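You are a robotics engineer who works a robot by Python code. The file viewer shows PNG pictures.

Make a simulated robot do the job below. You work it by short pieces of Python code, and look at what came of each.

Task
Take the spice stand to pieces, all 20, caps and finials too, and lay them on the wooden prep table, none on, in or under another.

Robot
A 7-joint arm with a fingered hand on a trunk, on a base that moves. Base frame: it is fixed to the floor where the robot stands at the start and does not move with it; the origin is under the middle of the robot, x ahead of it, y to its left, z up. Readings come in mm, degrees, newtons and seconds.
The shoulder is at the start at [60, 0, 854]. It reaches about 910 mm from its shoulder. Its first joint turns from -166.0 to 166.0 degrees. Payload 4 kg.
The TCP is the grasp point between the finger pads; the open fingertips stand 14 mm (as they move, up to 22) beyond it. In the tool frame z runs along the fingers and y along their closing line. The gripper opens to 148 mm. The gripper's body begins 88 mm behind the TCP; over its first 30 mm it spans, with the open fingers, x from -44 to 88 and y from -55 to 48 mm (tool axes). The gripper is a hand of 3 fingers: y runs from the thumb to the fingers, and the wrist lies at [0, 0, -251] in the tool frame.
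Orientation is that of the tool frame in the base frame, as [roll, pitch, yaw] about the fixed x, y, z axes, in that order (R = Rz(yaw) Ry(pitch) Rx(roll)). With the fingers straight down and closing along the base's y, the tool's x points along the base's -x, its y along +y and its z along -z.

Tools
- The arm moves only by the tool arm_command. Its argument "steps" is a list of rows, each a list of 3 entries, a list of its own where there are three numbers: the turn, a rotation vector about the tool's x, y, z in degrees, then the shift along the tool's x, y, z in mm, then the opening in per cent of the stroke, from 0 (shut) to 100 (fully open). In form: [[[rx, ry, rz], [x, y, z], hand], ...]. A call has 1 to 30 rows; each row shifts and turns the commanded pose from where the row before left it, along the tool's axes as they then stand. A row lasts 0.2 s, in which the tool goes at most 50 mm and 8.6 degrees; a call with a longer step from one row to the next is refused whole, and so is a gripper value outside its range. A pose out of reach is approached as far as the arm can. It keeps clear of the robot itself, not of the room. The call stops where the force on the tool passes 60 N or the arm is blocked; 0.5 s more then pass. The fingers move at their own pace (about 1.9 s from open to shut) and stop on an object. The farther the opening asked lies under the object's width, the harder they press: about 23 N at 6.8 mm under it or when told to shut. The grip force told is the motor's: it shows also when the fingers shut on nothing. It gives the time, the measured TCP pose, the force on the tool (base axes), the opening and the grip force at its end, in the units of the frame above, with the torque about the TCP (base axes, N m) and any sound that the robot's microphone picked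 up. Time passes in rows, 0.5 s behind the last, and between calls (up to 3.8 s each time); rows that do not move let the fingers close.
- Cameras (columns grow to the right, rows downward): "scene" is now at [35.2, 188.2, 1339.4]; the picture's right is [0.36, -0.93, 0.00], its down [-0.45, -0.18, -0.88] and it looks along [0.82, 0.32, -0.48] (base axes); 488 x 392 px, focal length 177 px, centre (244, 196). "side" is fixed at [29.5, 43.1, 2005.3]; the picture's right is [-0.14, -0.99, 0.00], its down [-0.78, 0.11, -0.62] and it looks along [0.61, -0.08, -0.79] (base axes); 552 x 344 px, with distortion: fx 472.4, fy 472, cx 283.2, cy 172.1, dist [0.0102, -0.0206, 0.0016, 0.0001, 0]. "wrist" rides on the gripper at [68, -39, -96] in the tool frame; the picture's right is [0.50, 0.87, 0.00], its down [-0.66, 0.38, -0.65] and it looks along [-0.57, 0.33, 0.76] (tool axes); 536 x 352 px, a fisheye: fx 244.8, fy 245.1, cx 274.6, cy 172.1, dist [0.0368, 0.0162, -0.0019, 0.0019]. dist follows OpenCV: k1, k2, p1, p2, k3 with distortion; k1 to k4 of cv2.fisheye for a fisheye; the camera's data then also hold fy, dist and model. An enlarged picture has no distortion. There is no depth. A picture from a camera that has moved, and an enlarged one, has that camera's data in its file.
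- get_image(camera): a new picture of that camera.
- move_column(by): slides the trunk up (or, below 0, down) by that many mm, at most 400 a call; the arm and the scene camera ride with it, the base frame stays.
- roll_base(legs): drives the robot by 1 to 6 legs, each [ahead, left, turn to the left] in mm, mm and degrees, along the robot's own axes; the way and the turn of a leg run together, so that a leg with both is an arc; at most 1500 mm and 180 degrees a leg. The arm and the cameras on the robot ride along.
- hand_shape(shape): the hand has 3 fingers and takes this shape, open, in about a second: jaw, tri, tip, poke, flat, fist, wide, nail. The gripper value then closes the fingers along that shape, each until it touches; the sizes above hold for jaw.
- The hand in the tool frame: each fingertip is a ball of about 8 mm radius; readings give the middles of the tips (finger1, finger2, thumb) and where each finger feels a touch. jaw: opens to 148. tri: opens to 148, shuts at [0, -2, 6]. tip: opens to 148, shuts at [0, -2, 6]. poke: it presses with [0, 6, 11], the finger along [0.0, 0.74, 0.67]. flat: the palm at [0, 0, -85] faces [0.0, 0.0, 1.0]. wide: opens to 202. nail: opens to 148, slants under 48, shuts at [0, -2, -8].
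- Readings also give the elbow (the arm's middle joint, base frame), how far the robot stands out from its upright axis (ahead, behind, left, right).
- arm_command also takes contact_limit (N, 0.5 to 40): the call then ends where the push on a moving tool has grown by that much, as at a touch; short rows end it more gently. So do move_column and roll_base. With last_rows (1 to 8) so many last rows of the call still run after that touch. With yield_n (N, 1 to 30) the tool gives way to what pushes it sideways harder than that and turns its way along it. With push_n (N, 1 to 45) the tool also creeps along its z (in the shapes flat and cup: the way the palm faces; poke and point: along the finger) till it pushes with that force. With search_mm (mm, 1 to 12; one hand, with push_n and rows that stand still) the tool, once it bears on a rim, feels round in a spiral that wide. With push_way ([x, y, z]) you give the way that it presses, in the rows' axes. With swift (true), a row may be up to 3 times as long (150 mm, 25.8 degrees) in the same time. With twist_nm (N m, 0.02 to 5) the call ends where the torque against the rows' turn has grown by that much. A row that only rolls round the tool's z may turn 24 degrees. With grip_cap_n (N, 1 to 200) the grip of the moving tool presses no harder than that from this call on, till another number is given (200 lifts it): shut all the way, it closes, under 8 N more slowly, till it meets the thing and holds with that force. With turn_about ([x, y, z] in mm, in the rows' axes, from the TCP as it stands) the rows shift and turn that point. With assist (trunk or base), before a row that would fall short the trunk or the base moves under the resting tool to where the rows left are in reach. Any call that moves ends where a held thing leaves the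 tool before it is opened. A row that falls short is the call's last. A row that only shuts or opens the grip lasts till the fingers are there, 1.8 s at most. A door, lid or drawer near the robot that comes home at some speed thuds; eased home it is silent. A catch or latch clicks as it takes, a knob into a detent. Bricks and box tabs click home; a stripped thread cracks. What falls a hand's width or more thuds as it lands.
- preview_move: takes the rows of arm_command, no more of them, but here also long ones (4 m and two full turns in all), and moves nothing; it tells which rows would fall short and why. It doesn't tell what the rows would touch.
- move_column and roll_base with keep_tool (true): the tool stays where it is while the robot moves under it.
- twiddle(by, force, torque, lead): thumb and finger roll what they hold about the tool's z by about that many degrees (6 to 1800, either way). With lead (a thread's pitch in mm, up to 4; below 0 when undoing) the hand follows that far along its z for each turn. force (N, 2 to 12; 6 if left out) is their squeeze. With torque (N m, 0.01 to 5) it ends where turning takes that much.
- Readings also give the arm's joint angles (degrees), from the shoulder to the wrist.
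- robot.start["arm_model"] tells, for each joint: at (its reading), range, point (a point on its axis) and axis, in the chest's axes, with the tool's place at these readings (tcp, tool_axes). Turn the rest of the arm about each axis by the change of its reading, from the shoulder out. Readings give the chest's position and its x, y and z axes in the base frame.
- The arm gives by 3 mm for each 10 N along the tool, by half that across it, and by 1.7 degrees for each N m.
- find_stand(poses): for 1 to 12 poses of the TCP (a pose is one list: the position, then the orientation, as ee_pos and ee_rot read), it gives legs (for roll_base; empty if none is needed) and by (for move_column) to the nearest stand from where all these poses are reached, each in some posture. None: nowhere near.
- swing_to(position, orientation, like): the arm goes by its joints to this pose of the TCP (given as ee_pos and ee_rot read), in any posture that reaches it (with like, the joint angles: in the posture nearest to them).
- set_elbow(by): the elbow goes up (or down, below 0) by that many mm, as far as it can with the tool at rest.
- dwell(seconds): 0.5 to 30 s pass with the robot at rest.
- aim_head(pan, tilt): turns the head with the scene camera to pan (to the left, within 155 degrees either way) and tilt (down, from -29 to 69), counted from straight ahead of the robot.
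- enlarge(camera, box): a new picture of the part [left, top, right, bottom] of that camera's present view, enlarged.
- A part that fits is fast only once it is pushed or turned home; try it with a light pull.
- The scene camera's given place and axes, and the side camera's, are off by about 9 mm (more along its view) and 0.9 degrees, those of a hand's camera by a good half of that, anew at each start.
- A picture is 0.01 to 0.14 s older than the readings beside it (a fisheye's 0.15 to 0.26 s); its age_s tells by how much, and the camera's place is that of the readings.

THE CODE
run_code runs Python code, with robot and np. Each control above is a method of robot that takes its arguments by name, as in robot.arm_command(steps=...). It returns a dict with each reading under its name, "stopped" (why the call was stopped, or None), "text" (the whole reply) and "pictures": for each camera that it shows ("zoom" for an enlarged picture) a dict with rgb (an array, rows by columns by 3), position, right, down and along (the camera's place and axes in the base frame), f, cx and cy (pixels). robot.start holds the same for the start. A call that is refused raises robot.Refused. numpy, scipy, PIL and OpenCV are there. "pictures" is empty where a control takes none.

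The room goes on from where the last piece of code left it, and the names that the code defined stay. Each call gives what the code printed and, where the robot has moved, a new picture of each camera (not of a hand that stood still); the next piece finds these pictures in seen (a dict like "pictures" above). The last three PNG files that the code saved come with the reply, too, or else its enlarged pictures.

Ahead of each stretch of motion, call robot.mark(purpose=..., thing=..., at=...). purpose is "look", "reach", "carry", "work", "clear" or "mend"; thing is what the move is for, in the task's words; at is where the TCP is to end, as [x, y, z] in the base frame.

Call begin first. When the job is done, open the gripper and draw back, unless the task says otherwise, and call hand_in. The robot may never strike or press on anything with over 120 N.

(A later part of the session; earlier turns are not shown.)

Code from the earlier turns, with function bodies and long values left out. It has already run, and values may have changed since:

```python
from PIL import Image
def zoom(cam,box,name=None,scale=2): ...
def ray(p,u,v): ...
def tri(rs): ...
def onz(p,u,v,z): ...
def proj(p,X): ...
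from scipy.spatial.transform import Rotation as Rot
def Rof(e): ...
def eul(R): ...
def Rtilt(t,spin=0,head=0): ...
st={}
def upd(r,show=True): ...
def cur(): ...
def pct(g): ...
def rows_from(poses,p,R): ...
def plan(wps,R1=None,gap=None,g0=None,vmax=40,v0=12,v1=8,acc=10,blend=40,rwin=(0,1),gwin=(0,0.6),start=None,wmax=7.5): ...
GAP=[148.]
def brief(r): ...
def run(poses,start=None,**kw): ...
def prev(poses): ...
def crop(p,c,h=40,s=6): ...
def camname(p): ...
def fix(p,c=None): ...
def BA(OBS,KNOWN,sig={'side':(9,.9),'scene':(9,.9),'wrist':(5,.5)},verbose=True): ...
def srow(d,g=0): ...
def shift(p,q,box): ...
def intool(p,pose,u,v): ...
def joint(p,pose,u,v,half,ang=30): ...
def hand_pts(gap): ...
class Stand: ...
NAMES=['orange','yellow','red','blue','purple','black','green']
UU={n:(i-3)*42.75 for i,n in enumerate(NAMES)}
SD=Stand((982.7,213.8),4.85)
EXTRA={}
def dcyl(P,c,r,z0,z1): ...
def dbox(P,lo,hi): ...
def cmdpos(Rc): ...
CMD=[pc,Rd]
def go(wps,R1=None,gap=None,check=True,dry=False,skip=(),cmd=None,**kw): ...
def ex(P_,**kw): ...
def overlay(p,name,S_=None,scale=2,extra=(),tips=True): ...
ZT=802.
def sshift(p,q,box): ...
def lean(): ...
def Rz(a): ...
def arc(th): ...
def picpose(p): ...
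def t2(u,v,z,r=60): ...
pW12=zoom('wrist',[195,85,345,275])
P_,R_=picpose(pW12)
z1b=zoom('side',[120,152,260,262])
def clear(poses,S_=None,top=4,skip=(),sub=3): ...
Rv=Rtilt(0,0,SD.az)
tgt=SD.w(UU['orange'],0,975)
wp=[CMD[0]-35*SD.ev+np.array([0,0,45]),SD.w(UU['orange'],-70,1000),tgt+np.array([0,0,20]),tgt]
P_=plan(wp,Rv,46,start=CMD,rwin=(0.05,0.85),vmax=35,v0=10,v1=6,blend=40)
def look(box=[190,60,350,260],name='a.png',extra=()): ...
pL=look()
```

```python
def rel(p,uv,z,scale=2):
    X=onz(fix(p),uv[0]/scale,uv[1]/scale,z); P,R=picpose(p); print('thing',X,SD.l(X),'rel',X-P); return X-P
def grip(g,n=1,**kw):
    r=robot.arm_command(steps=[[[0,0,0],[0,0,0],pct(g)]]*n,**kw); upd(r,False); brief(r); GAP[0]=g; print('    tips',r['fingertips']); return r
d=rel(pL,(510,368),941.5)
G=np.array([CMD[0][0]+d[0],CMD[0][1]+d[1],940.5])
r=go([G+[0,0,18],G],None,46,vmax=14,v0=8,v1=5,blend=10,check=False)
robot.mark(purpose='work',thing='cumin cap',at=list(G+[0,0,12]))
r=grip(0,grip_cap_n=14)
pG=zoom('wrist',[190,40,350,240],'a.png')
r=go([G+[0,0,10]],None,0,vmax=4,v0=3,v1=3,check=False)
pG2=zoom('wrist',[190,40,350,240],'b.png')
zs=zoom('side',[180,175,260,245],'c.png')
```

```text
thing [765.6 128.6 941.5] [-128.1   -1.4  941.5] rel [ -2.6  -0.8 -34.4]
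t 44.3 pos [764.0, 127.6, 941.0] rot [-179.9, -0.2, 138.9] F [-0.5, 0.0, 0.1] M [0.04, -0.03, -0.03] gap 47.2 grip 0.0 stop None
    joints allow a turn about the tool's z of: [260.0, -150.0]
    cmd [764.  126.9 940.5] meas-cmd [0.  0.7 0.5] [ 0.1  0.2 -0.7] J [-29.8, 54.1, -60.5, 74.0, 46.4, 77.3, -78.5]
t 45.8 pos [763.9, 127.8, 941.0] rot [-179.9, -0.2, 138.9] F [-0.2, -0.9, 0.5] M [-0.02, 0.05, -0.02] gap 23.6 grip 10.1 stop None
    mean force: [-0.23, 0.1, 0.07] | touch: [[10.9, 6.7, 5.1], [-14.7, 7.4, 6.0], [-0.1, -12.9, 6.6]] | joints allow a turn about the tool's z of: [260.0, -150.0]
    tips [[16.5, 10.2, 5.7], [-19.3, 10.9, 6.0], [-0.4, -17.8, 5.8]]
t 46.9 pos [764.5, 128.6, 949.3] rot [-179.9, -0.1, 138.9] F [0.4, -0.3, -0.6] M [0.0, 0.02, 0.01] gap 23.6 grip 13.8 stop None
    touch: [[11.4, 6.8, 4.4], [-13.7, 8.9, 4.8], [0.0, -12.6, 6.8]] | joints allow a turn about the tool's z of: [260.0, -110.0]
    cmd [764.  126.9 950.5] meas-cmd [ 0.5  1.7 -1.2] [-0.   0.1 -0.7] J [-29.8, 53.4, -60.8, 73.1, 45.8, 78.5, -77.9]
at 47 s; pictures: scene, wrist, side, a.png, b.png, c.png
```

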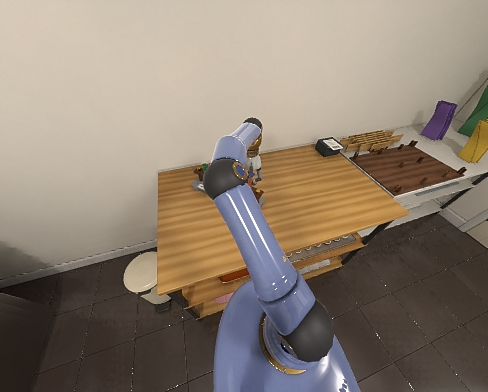

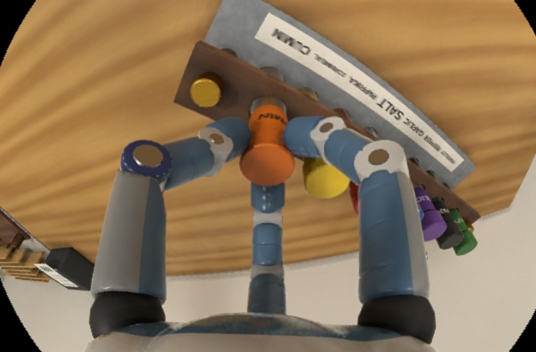

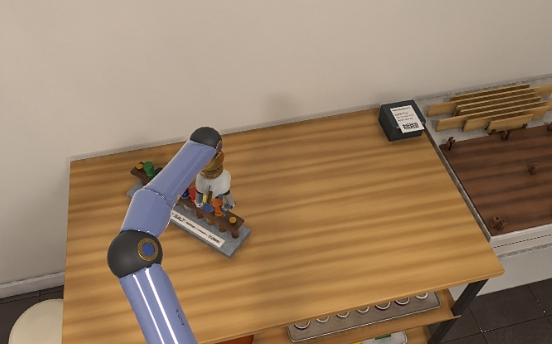

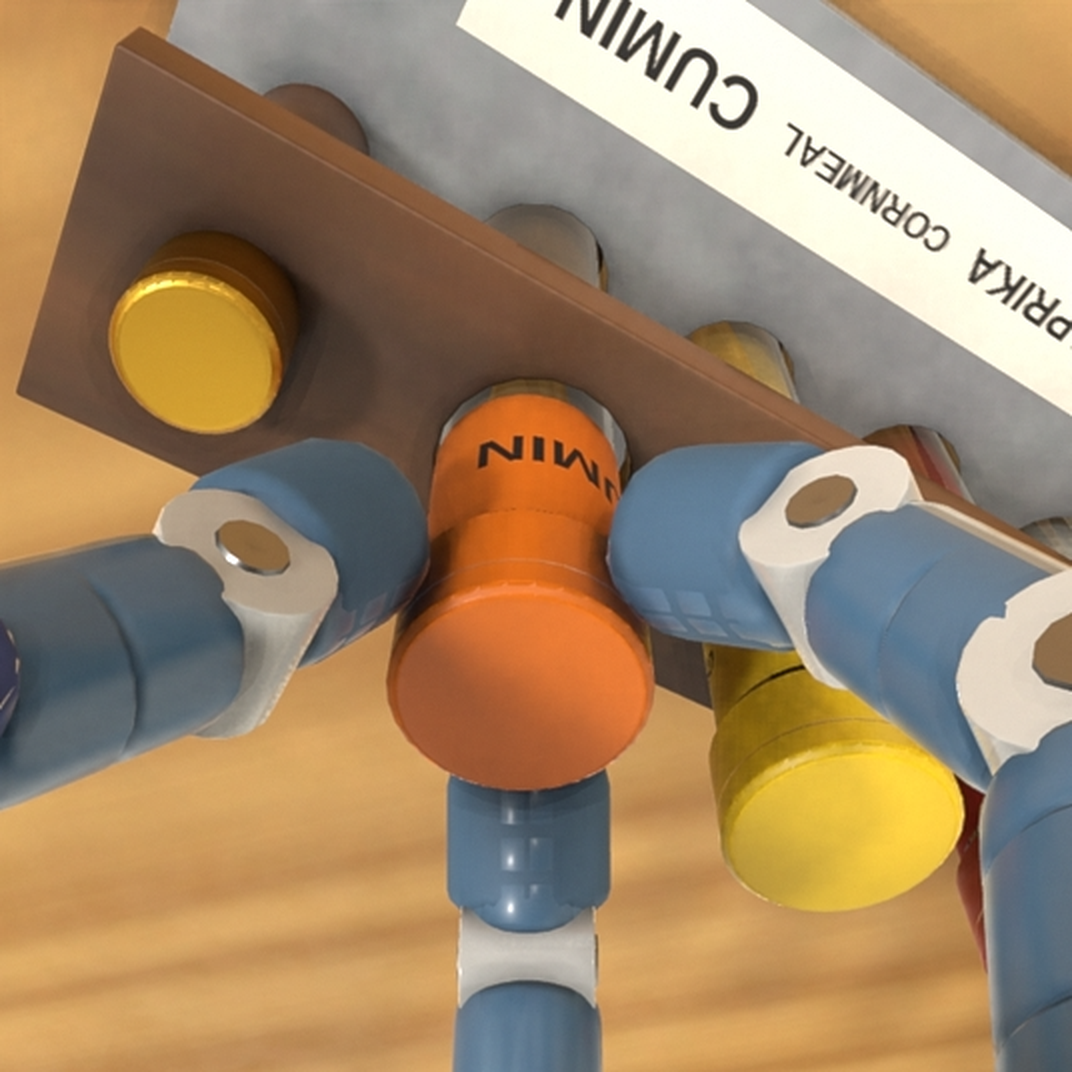

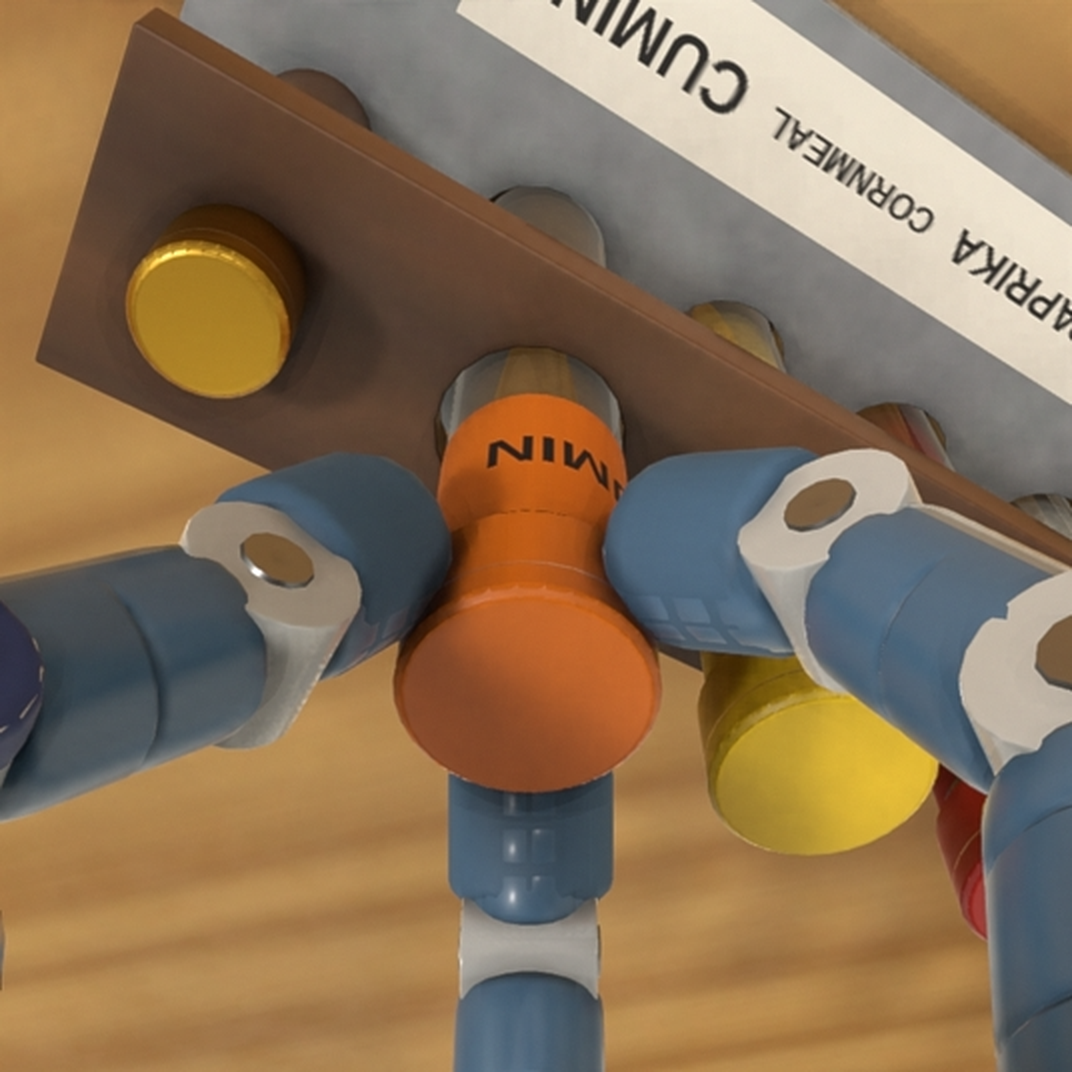

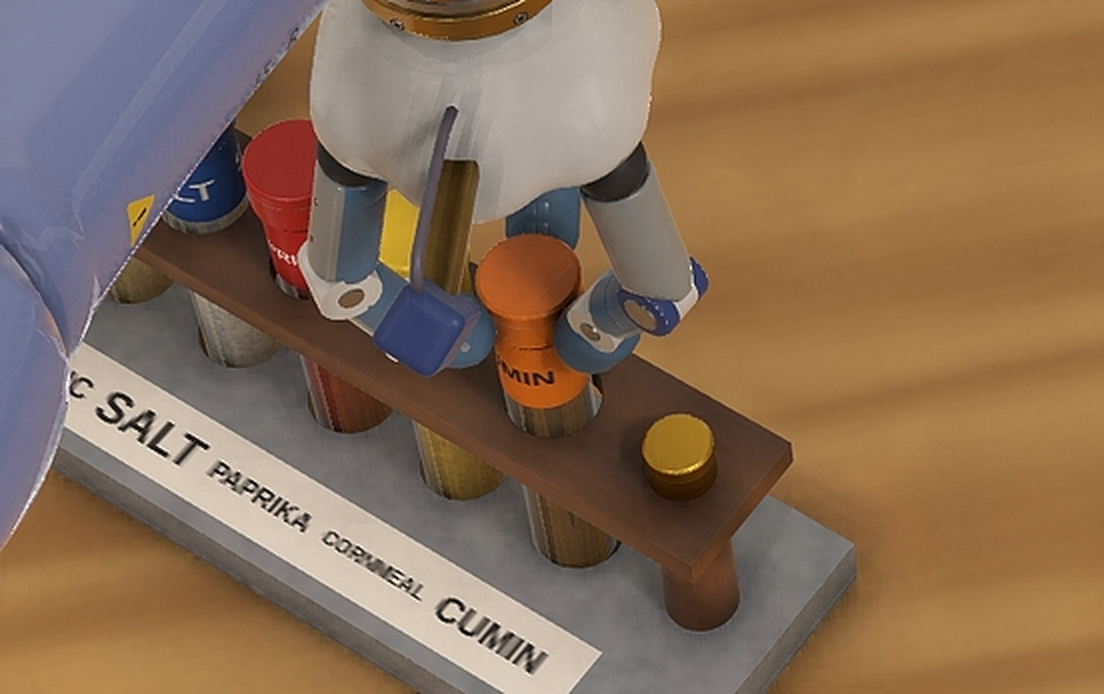

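```python
r=go([G],None,0,vmax=5,v0=5,v1=4,check=False,cmd=dict(grip_cap_n=200))
pT0=zoom('wrist',[215,70,325,210],'a.png')
rows=[[[0,0,0],[0,0,0],0]]*3+[[[0,0,-5],[0,0,0],0]]*5
r=upd(robot.arm_command(steps=rows,push_n=12),False); brief(r); print(r['fingertips'])
CMD[1]=CMD[1]@Rz(-25); CMD[0]=cmdpos(CMD[1]); print(CMD[0])
pT1=zoom('wrist',[215,70,325,210],'b.png')
zs=zoom('side',[180,175,260,245],'c.png')
```

```text
t 47.9 pos [764.1, 129.8, 939.4] rot [-179.9, -0.1, 138.9] F [0.5, -0.8, -1.6] M [-0.04, 0.01, 0.03] gap 23.9 grip 22.9 stop None
    touch: [[11.4, 6.4, 4.4], [-13.8, 9.1, 5.8], [-0.9, -12.4, 4.2]] | joints allow a turn about the tool's z of: [260.0, -150.0]
    cmd [764.  126.9 940.5] meas-cmd [ 0.1  2.9 -1.1] [-0.   0.1 -0.7] J [-29.9, 53.9, -60.1, 74.1, 46.1, 77.0, -78.3]
t 49.9 pos [764.0, 127.9, 938.4] rot [179.9, -0.1, 163.9] F [0.1, -0.8, 11.0] M [-0.03, -0.04, -0.08] gap 24.8 grip 23.3 stop None
    touch: [[10.4, 7.8, 3.0], [-15.6, 7.8, 4.9], [0.8, -13.1, 4.3]] | joints allow a turn about the tool's z of: [280.0, -120.0]
[[14.1, 10.1, 3.5], [-19.2, 9.3, 5.4], [-0.4, -17.1, 5.1]]
[764.4 130.1 932. ]
at 50 s; pictures: scene, wrist, side, a.png, b.png, c.png
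```

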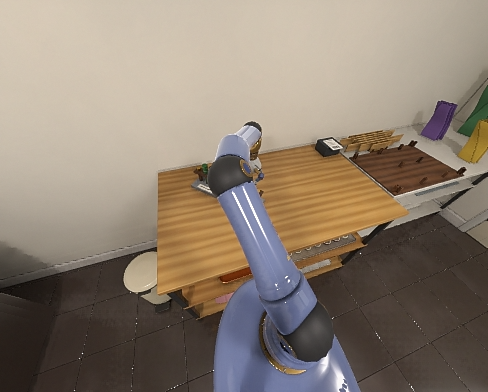

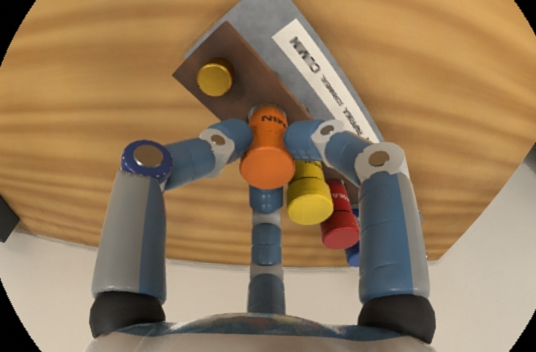

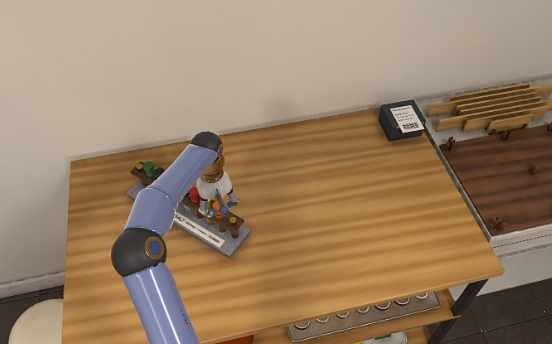

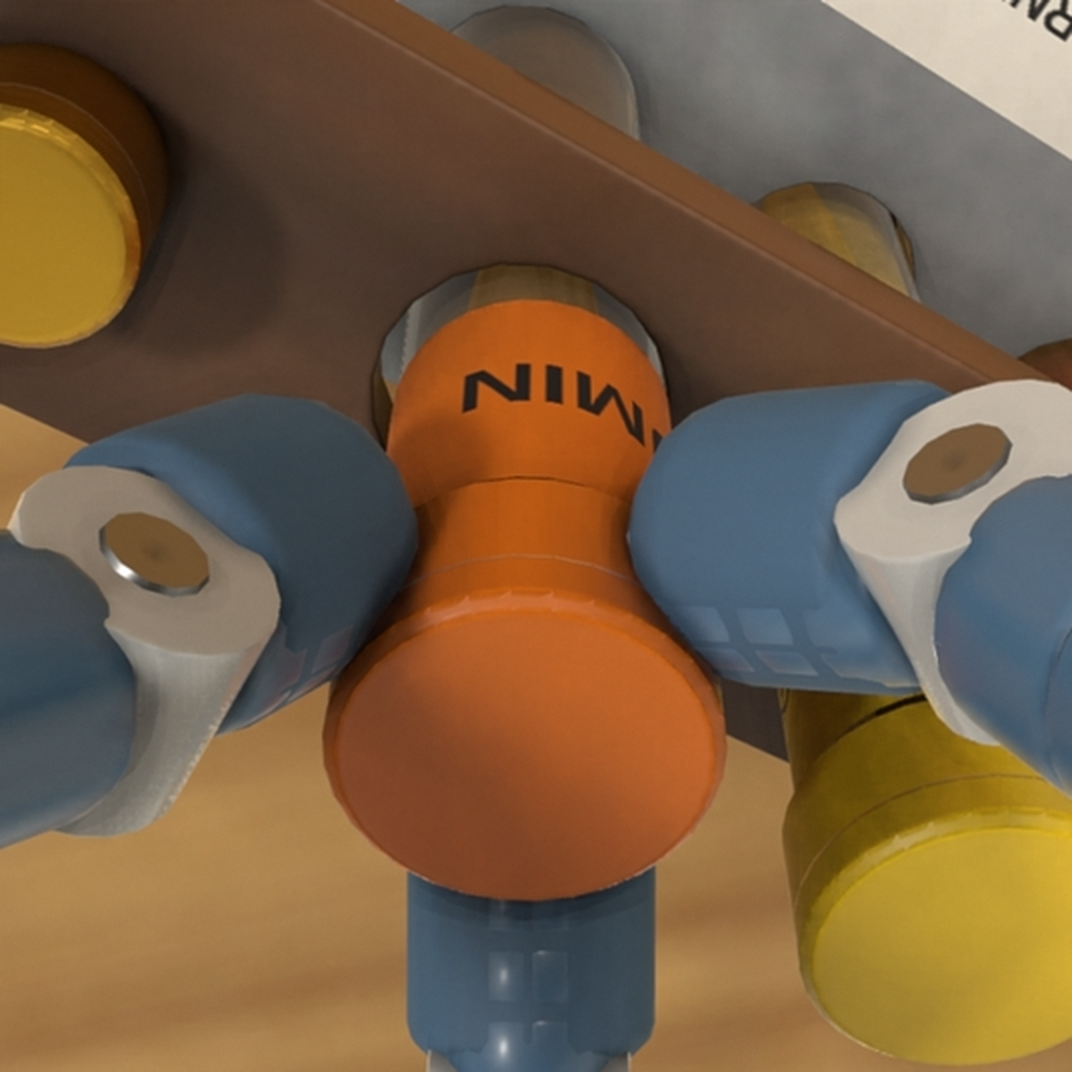

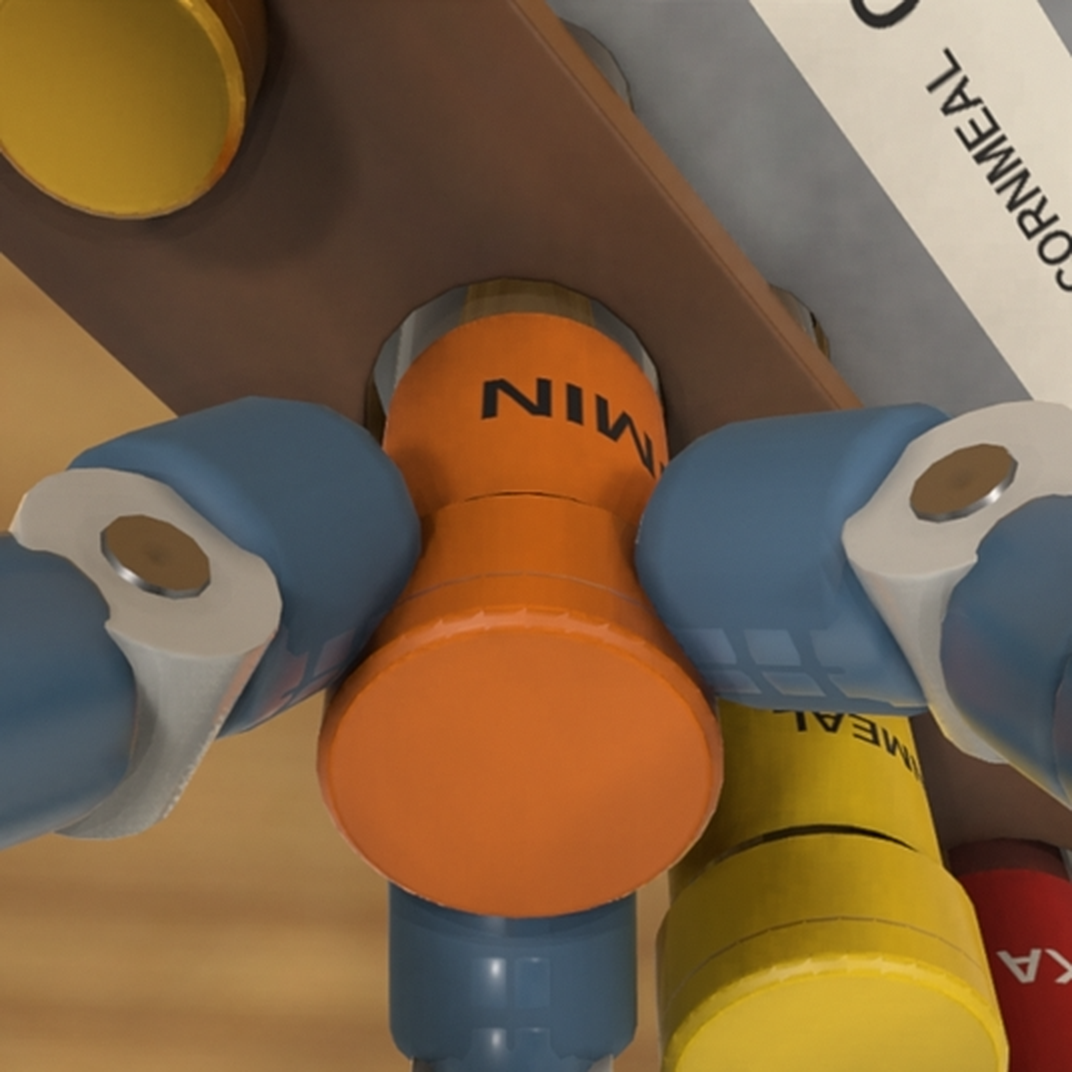

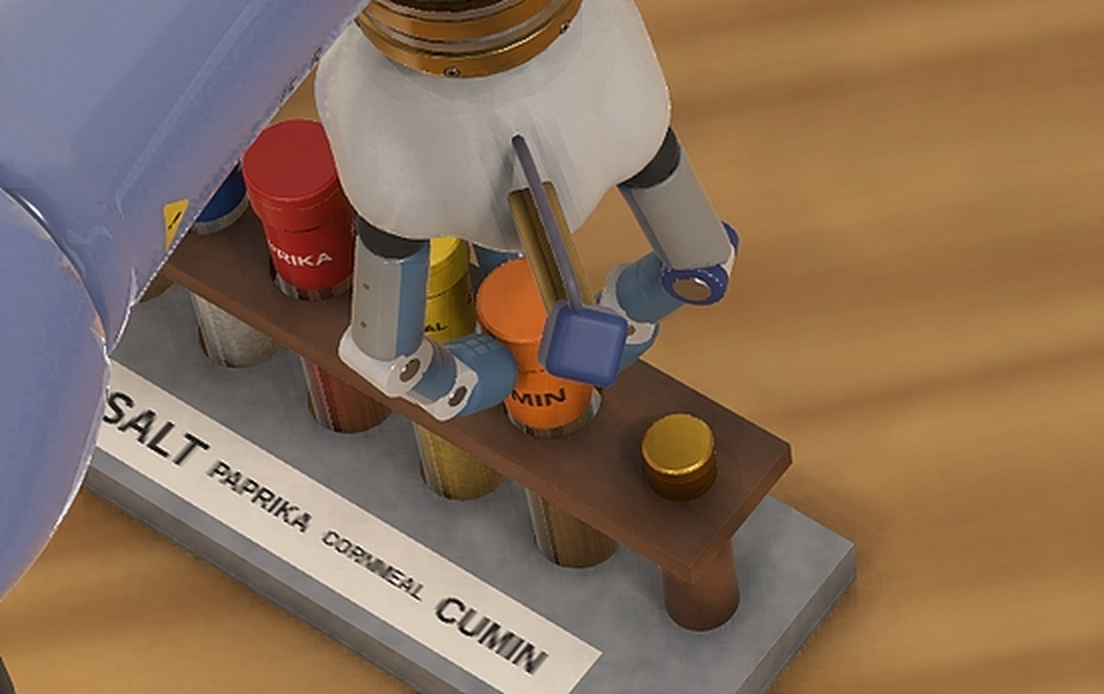

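```python
def Rax(axis,deg): return Rot.from_rotvec(np.array(axis,float)/np.linalg.norm(axis)*deg,degrees=True).as_matrix()
# lean(+) : top of hand toward -v (the front)
def Rlean(deg,dirv): return Rax(np.cross([0,0,1.],dirv),deg)
G0=G.copy()
P_=[(CMD[0]+(G-CMD[0])*min(1,t*2),Rv@Rz(-25*(1-t)),0) for t in (0.25,0.5,0.75,1)]
capc=G+Rv@np.array([0,0,5.])
for a in (2,4,6,8,10,12):
    R_=Rlean(a,-SD.ev)@Rv; P_.append((capc-R_@np.array([0,0,5.]),R_,0))
P_+= [P_[-1]]*2
r=ex(P_); print(r['fingertips'])
pT1=zoom('wrist',[215,70,325,210],'a.png')
zs=zoom('side',[180,175,260,245],'b.png')
```

```text
t 52.7 pos [763.4, 127.0, 941.5] rot [179.7, 12.2, 139.2] F [-0.5, 1.5, -0.5] M [0.02, -0.01, -0.02] gap 24.3 grip 22.9 stop None
    mean force: [0.04, -0.06, 0.29] | touch: [[11.6, 8.1, 4.6], [-14.4, 8.7, 4.9], [0.0, -12.5, 5.1]] | joints allow a turn about the tool's z of: [260.0, -160.0] | heard: pop
    cmd [763.2 127.5 940.4] meas-cmd [ 0.2 -0.5  1.1] [ 0.1 -0.3 -0.4] J [-40.1, 49.8, -63.6, 87.0, 43.6, 60.4, -78.3]
[[15.4, 11.3, 4.0], [-17.8, 12.3, 6.0], [0.0, -15.6, 5.5]]
at 53 s; pictures: scene, wrist, side, a.png, b.png
```

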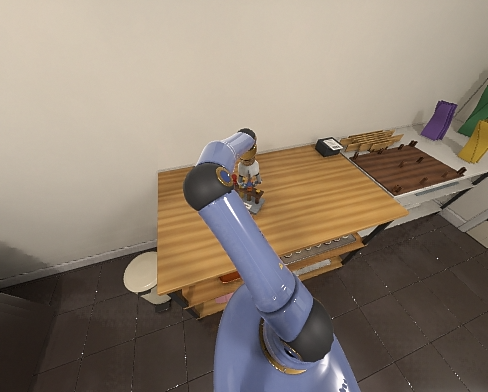

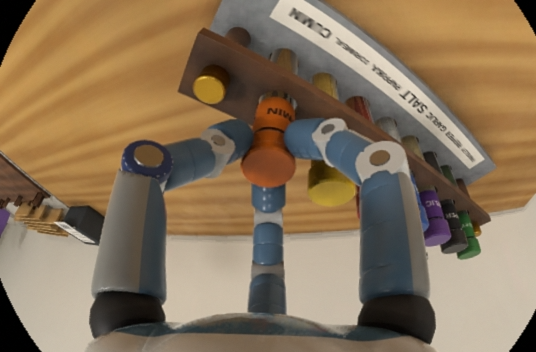

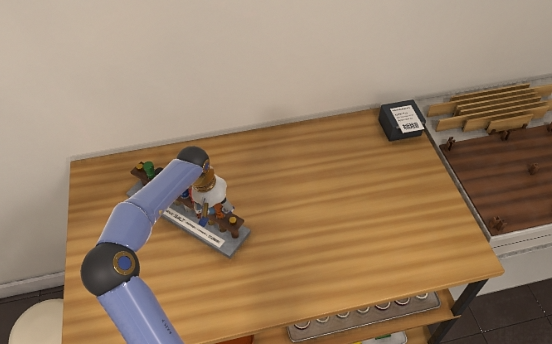

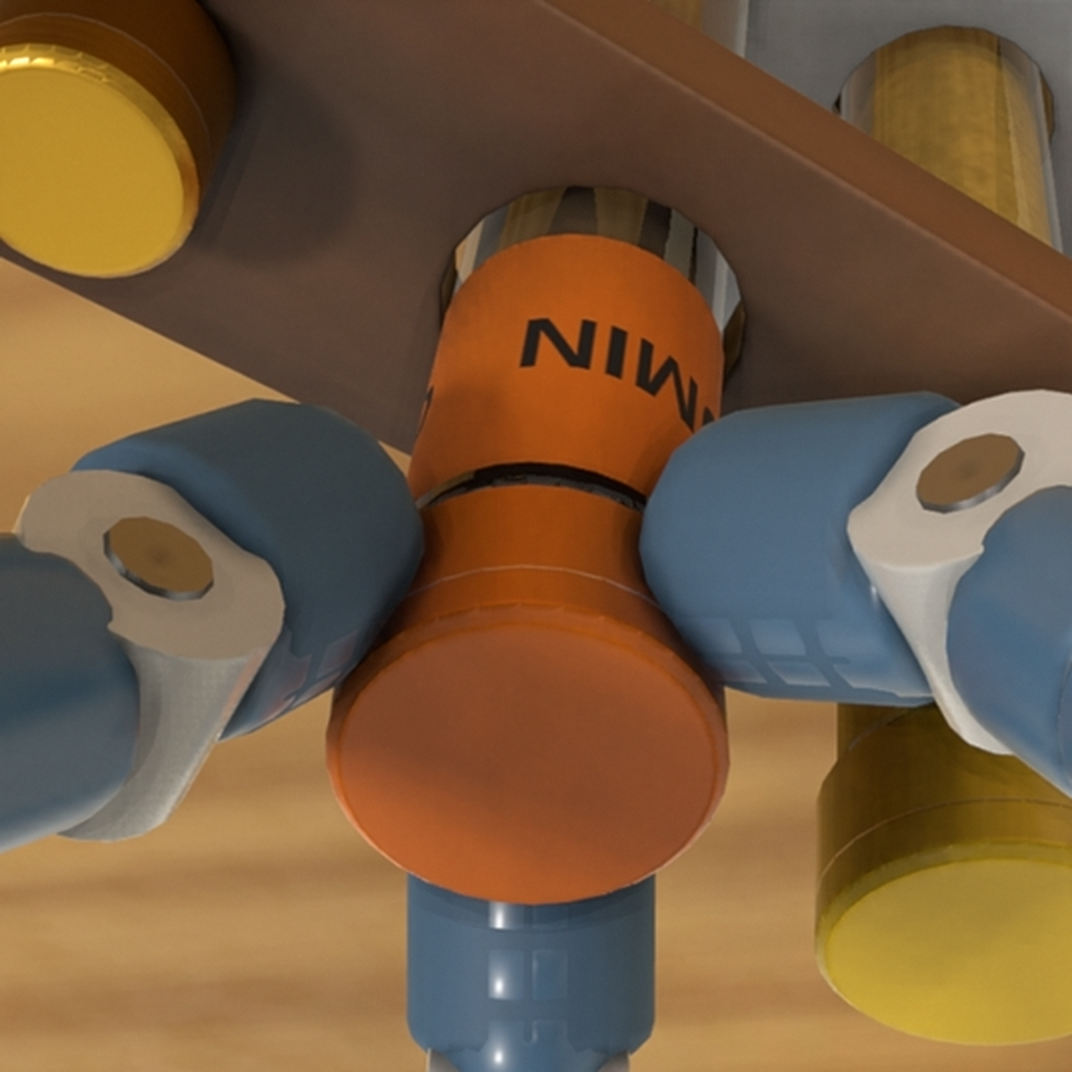

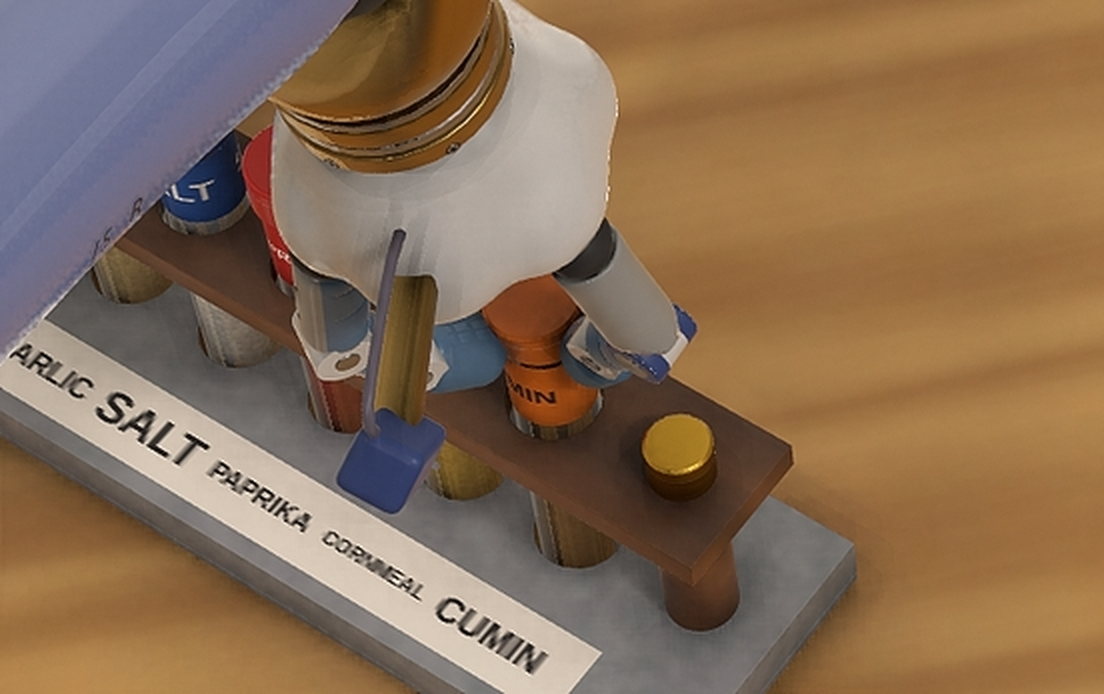

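```python
P_=[]
for a,dz in ((10,2),(7,5),(4,9),(1,15),(0,24)):
    R_=Rlean(a,-SD.ev)@Rv; P_.append((capc+[0,0,dz]-R_@np.array([0,0,5.]),R_,0))
r=ex(P_,grip_cap_n=12); print(r['fingertips'])
pT1=zoom('wrist',[205,50,335,210],'a.png')
zs=zoom('side',[180,175,260,245],'b.png')
```

```text
t 54.2 pos [764.4, 127.0, 964.3] rot [-179.9, 0.1, 139.1] F [0.0, 0.3, -0.2] M [-0.02, -0.02, 0.0] gap 23.1 grip 8.7 stop None
    touch: [[12.0, 8.0, 5.5], [-13.0, 9.4, 5.8], [-0.1, -11.6, 6.1]] | joints allow a turn about the tool's z of: [260.0, -110.0]
    cmd [764.  126.9 964.5] meas-cmd [ 0.4  0.1 -0.2] [-0.1 -0.  -0.5] J [-28.7, 51.3, -58.8, 72.0, 42.9, 78.9, -76.6]
[[15.5, 9.5, 5.4], [-17.8, 12.3, 6.0], [-0.2, -18.0, 6.1]]
at 54 s; pictures: scene, wrist, side, a.png, b.png
```

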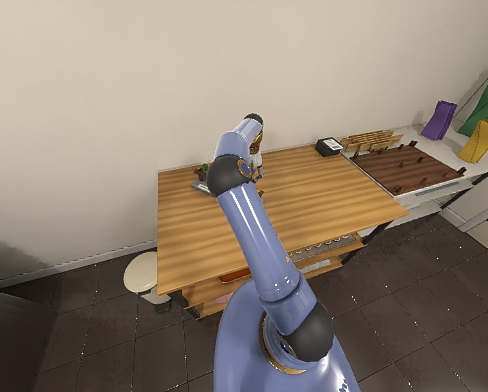

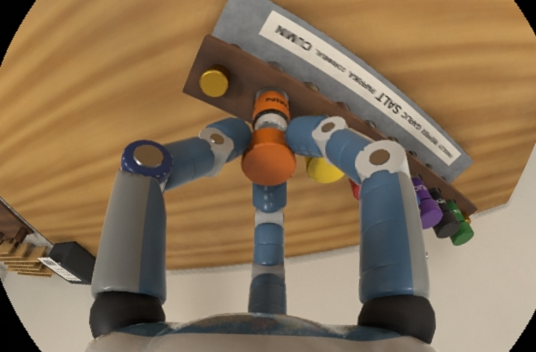

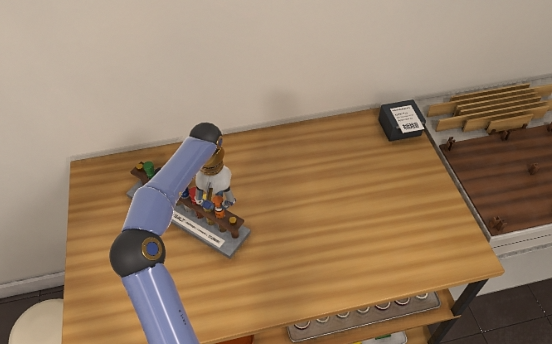

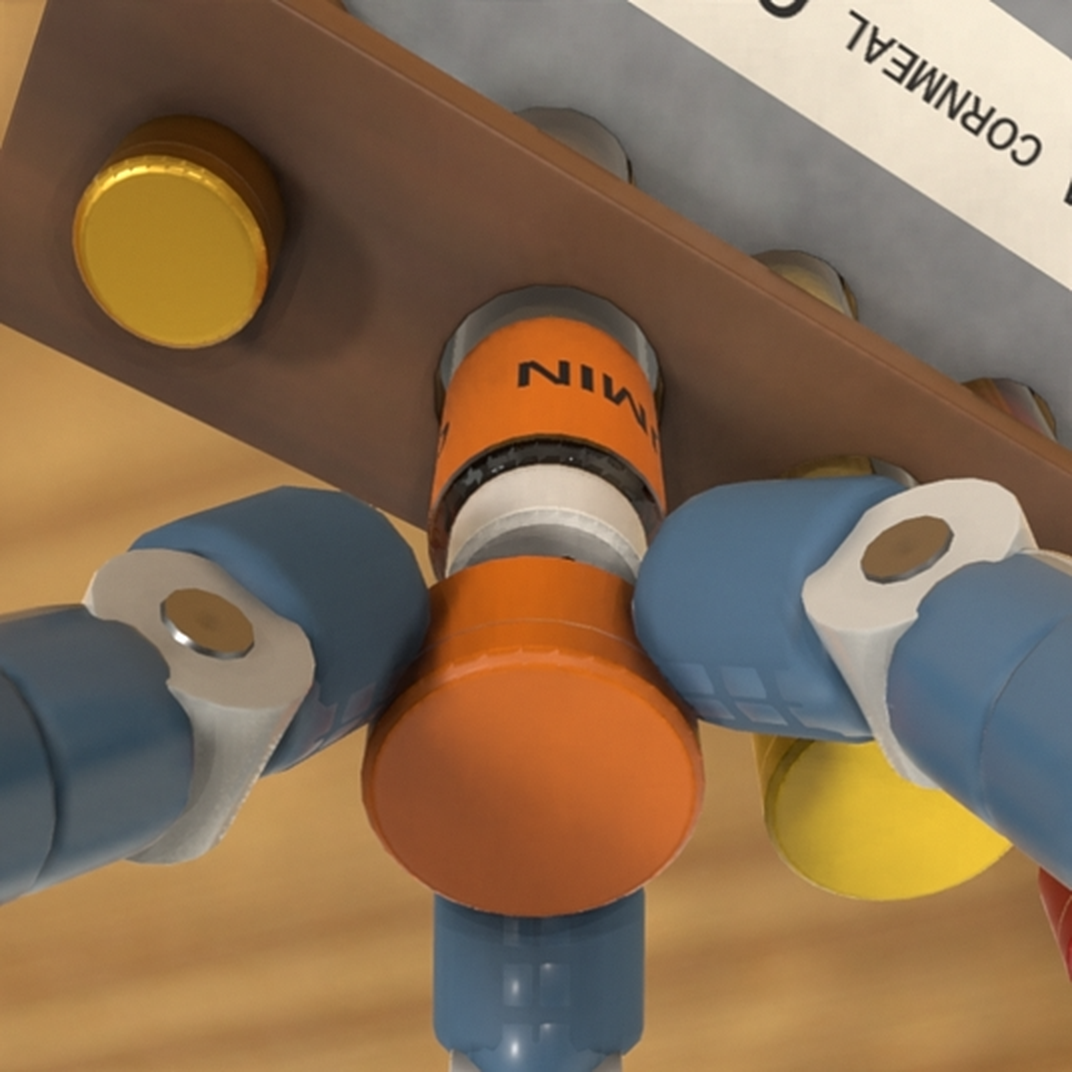

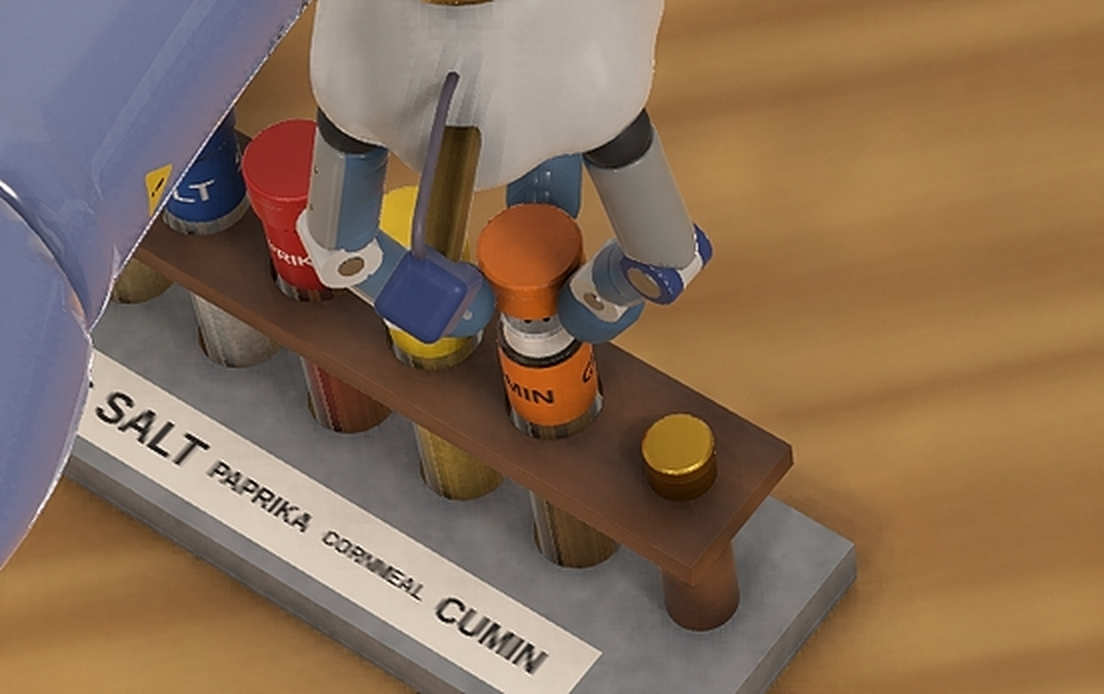

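```python
CAPXY={n:np.array([545-4.5*i,200+50*i]) for i,n in enumerate(NAMES)}
TUBEXY={'orange':(705,460),'yellow':(710,390),'red':(715,320),'blue':(620,465),'purple':(625,395),'black':(630,325),'green':(635,255)}
SD.off.add('cap_orange')
xy=CAPXY['orange']
robot.mark(purpose='carry',thing='cumin cap',at=[xy[0],xy[1],816])
P_=go([CMD[0]+[-30,12,22],[xy[0]+15,xy[1]-5,905],[xy[0],xy[1],850],[xy[0],xy[1],825]],None,0,blend=50,vmax=40,v1=6,dry=True)
r=ex(P_)
r=go([[xy[0],xy[1],810]],None,0,vmax=3,v0=3,v1=3,check=False,cmd=dict(contact_limit=3))
pT1=zoom('wrist',[205,50,335,210],'a.png')
```

```text
clear: [('table', (9.0, 'f1', 9.0)), ('tube_orange', (37.9, 'f2', 0.0)), ('cap_yellow', (46.5, 'f2', 0.0)), ('tube_yellow', (56.1, 'f2', 0.0))]
11 every row is in reach
t 56.9 pos [545.6, 201.5, 825.9] rot [-179.9, 0.1, 139.1] F [0.5, -0.1, -0.1] M [-0.01, -0.02, 0.03] gap 23.8 grip 8.5 stop None
    touch: [[12.1, 7.8, 4.5], [-11.2, 8.7, 5.5], [0.6, -12.5, 5.6]] | joints allow a turn about the tool's z of: [280.0, -190.0]
    cmd [545. 200. 825.] meas-cmd [0.6 1.5 0.9] [-0.1 -0.  -0.5] J [-58.0, 37.3, -57.5, 131.1, 53.1, 39.7, -88.2]
t 58.5 pos [544.8, 199.9, 814.2] rot [-179.9, 0.1, 139.1] F [0.5, 0.2, 0.3] M [-0.01, 0.01, 0.0] gap 24.2 grip 9.4 stop stopped in row 5: the force on the tool changed by as much as was asked; the commanded pose now lies on the row's line, as far along as the tool got
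    touch: [[11.5, 7.4, 6.2], [-12.8, 8.9, 5.6], [0.0, -12.8, 5.8]] | joints allow a turn about the tool's z of: [280.0, -190.0] | stopped in row 5: the force on the tool changed by as much as was asked; the commanded pose now lies on the row's line, as far along as the tool got
    cmd [545.  201.1 814.9] meas-cmd [-0.2 -1.2 -0.7] [-0.1 -0.  -0.5] J [-56.2, 38.3, -55.1, 131.1, 54.9, 38.3, -89.6]
at 58 s; pictures: scene, wrist, side, a.png
```

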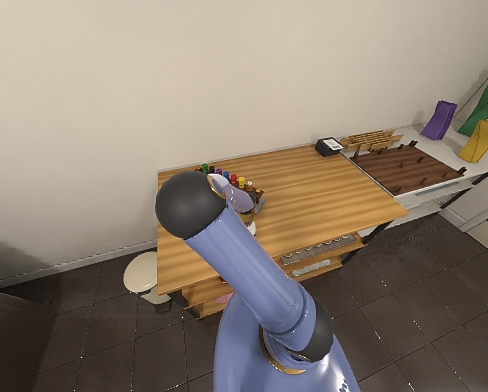

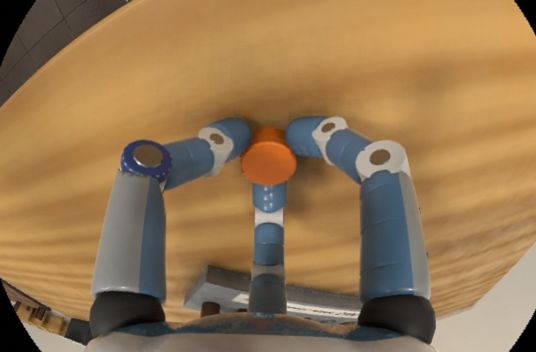

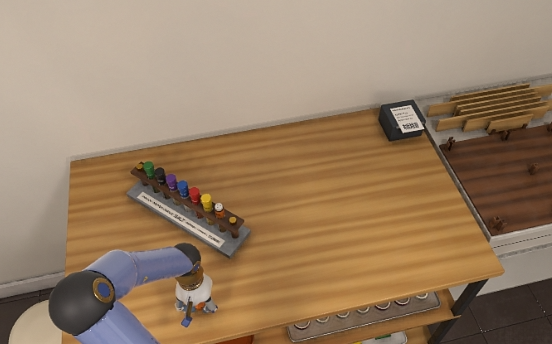

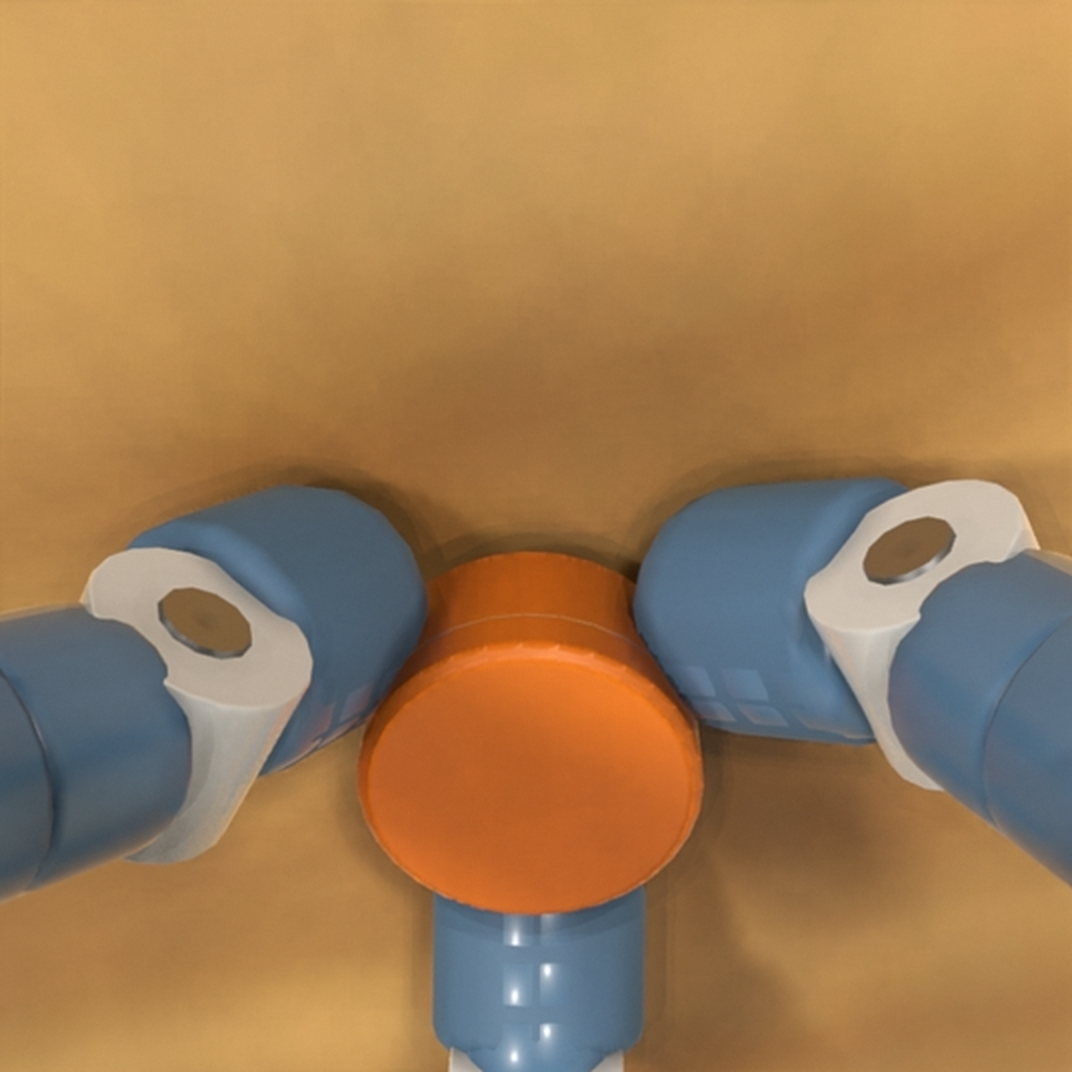

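```python
ZT=800.5
HELD=[None]
_hp=hand_pts
def hand_pts(gap):
    pts=_hp(max(gap,HELD[0][3]) if HELD[0] else gap)
    if HELD[0]:
        z0,z1,rr,_=HELD[0]
        for z in np.linspace(z0+rr,z1-rr,12): pts.append(('held',np.array([0,0,z]),rr))
    return pts
robot.mark(purpose='clear',thing='cumin cap',at=[545,200,850])
r=grip(44)
EXTRA['cap_orange']=(CAPXY['orange'],14,14)
T=SD.w(UU['orange'],-1,968)
robot.mark(purpose='reach',thing='cumin tube',at=list(SD.w(UU['orange'],0,921)))
r=go([CMD[0]+[0,0,70],T+[-45,15,25],T+[0,0,14],T],None,44,blend=45,vmax=40,v1=6)
pL=look()
```

```text
t 60.0 pos [544.8, 200.0, 813.9] rot [180.0, 0.1, 139.1] F [0.5, 0.9, 0.8] M [0.0, 0.03, -0.02] gap 46.5 grip 11.5 stop None
    mean force: [0.16, 0.21, 1.32] | joints allow a turn about the tool's z of: [280.0, -190.0]
    tips [[23.5, 13.0, 4.0], [-24.8, 13.8, 3.4], [0.3, -28.2, 5.1]]
clear: [('cap_yellow', (23.1, 'f2', 9.0)), ('tube_orange', (29.9, 'f2', 9.0)), ('x_cap_orange', (31.4, 'th', 0.0)), ('tube_yellow', (34.1, 'f2', 9.0))]
t 62.7 pos [765.0, 125.7, 968.1] rot [-179.9, 0.0, 139.1] F [0.4, 0.7, -0.5] M [0.02, 0.01, -0.03] gap 44.8 grip 0.0 stop None
    joints allow a turn about the tool's z of: [260.0, -110.0]
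    cmd [765.8 128.3 968. ] meas-cmd [-0.8 -2.6  0.1] [-0.1  0.1 -0.5] J [-28.2, 51.0, -58.4, 71.3, 42.3, 79.4, -76.2]
pic pose [765.8 125.4 967.9] local [-130.4    0.9  967.9]
at 63 s; pictures: scene, wrist, side, a.png
```

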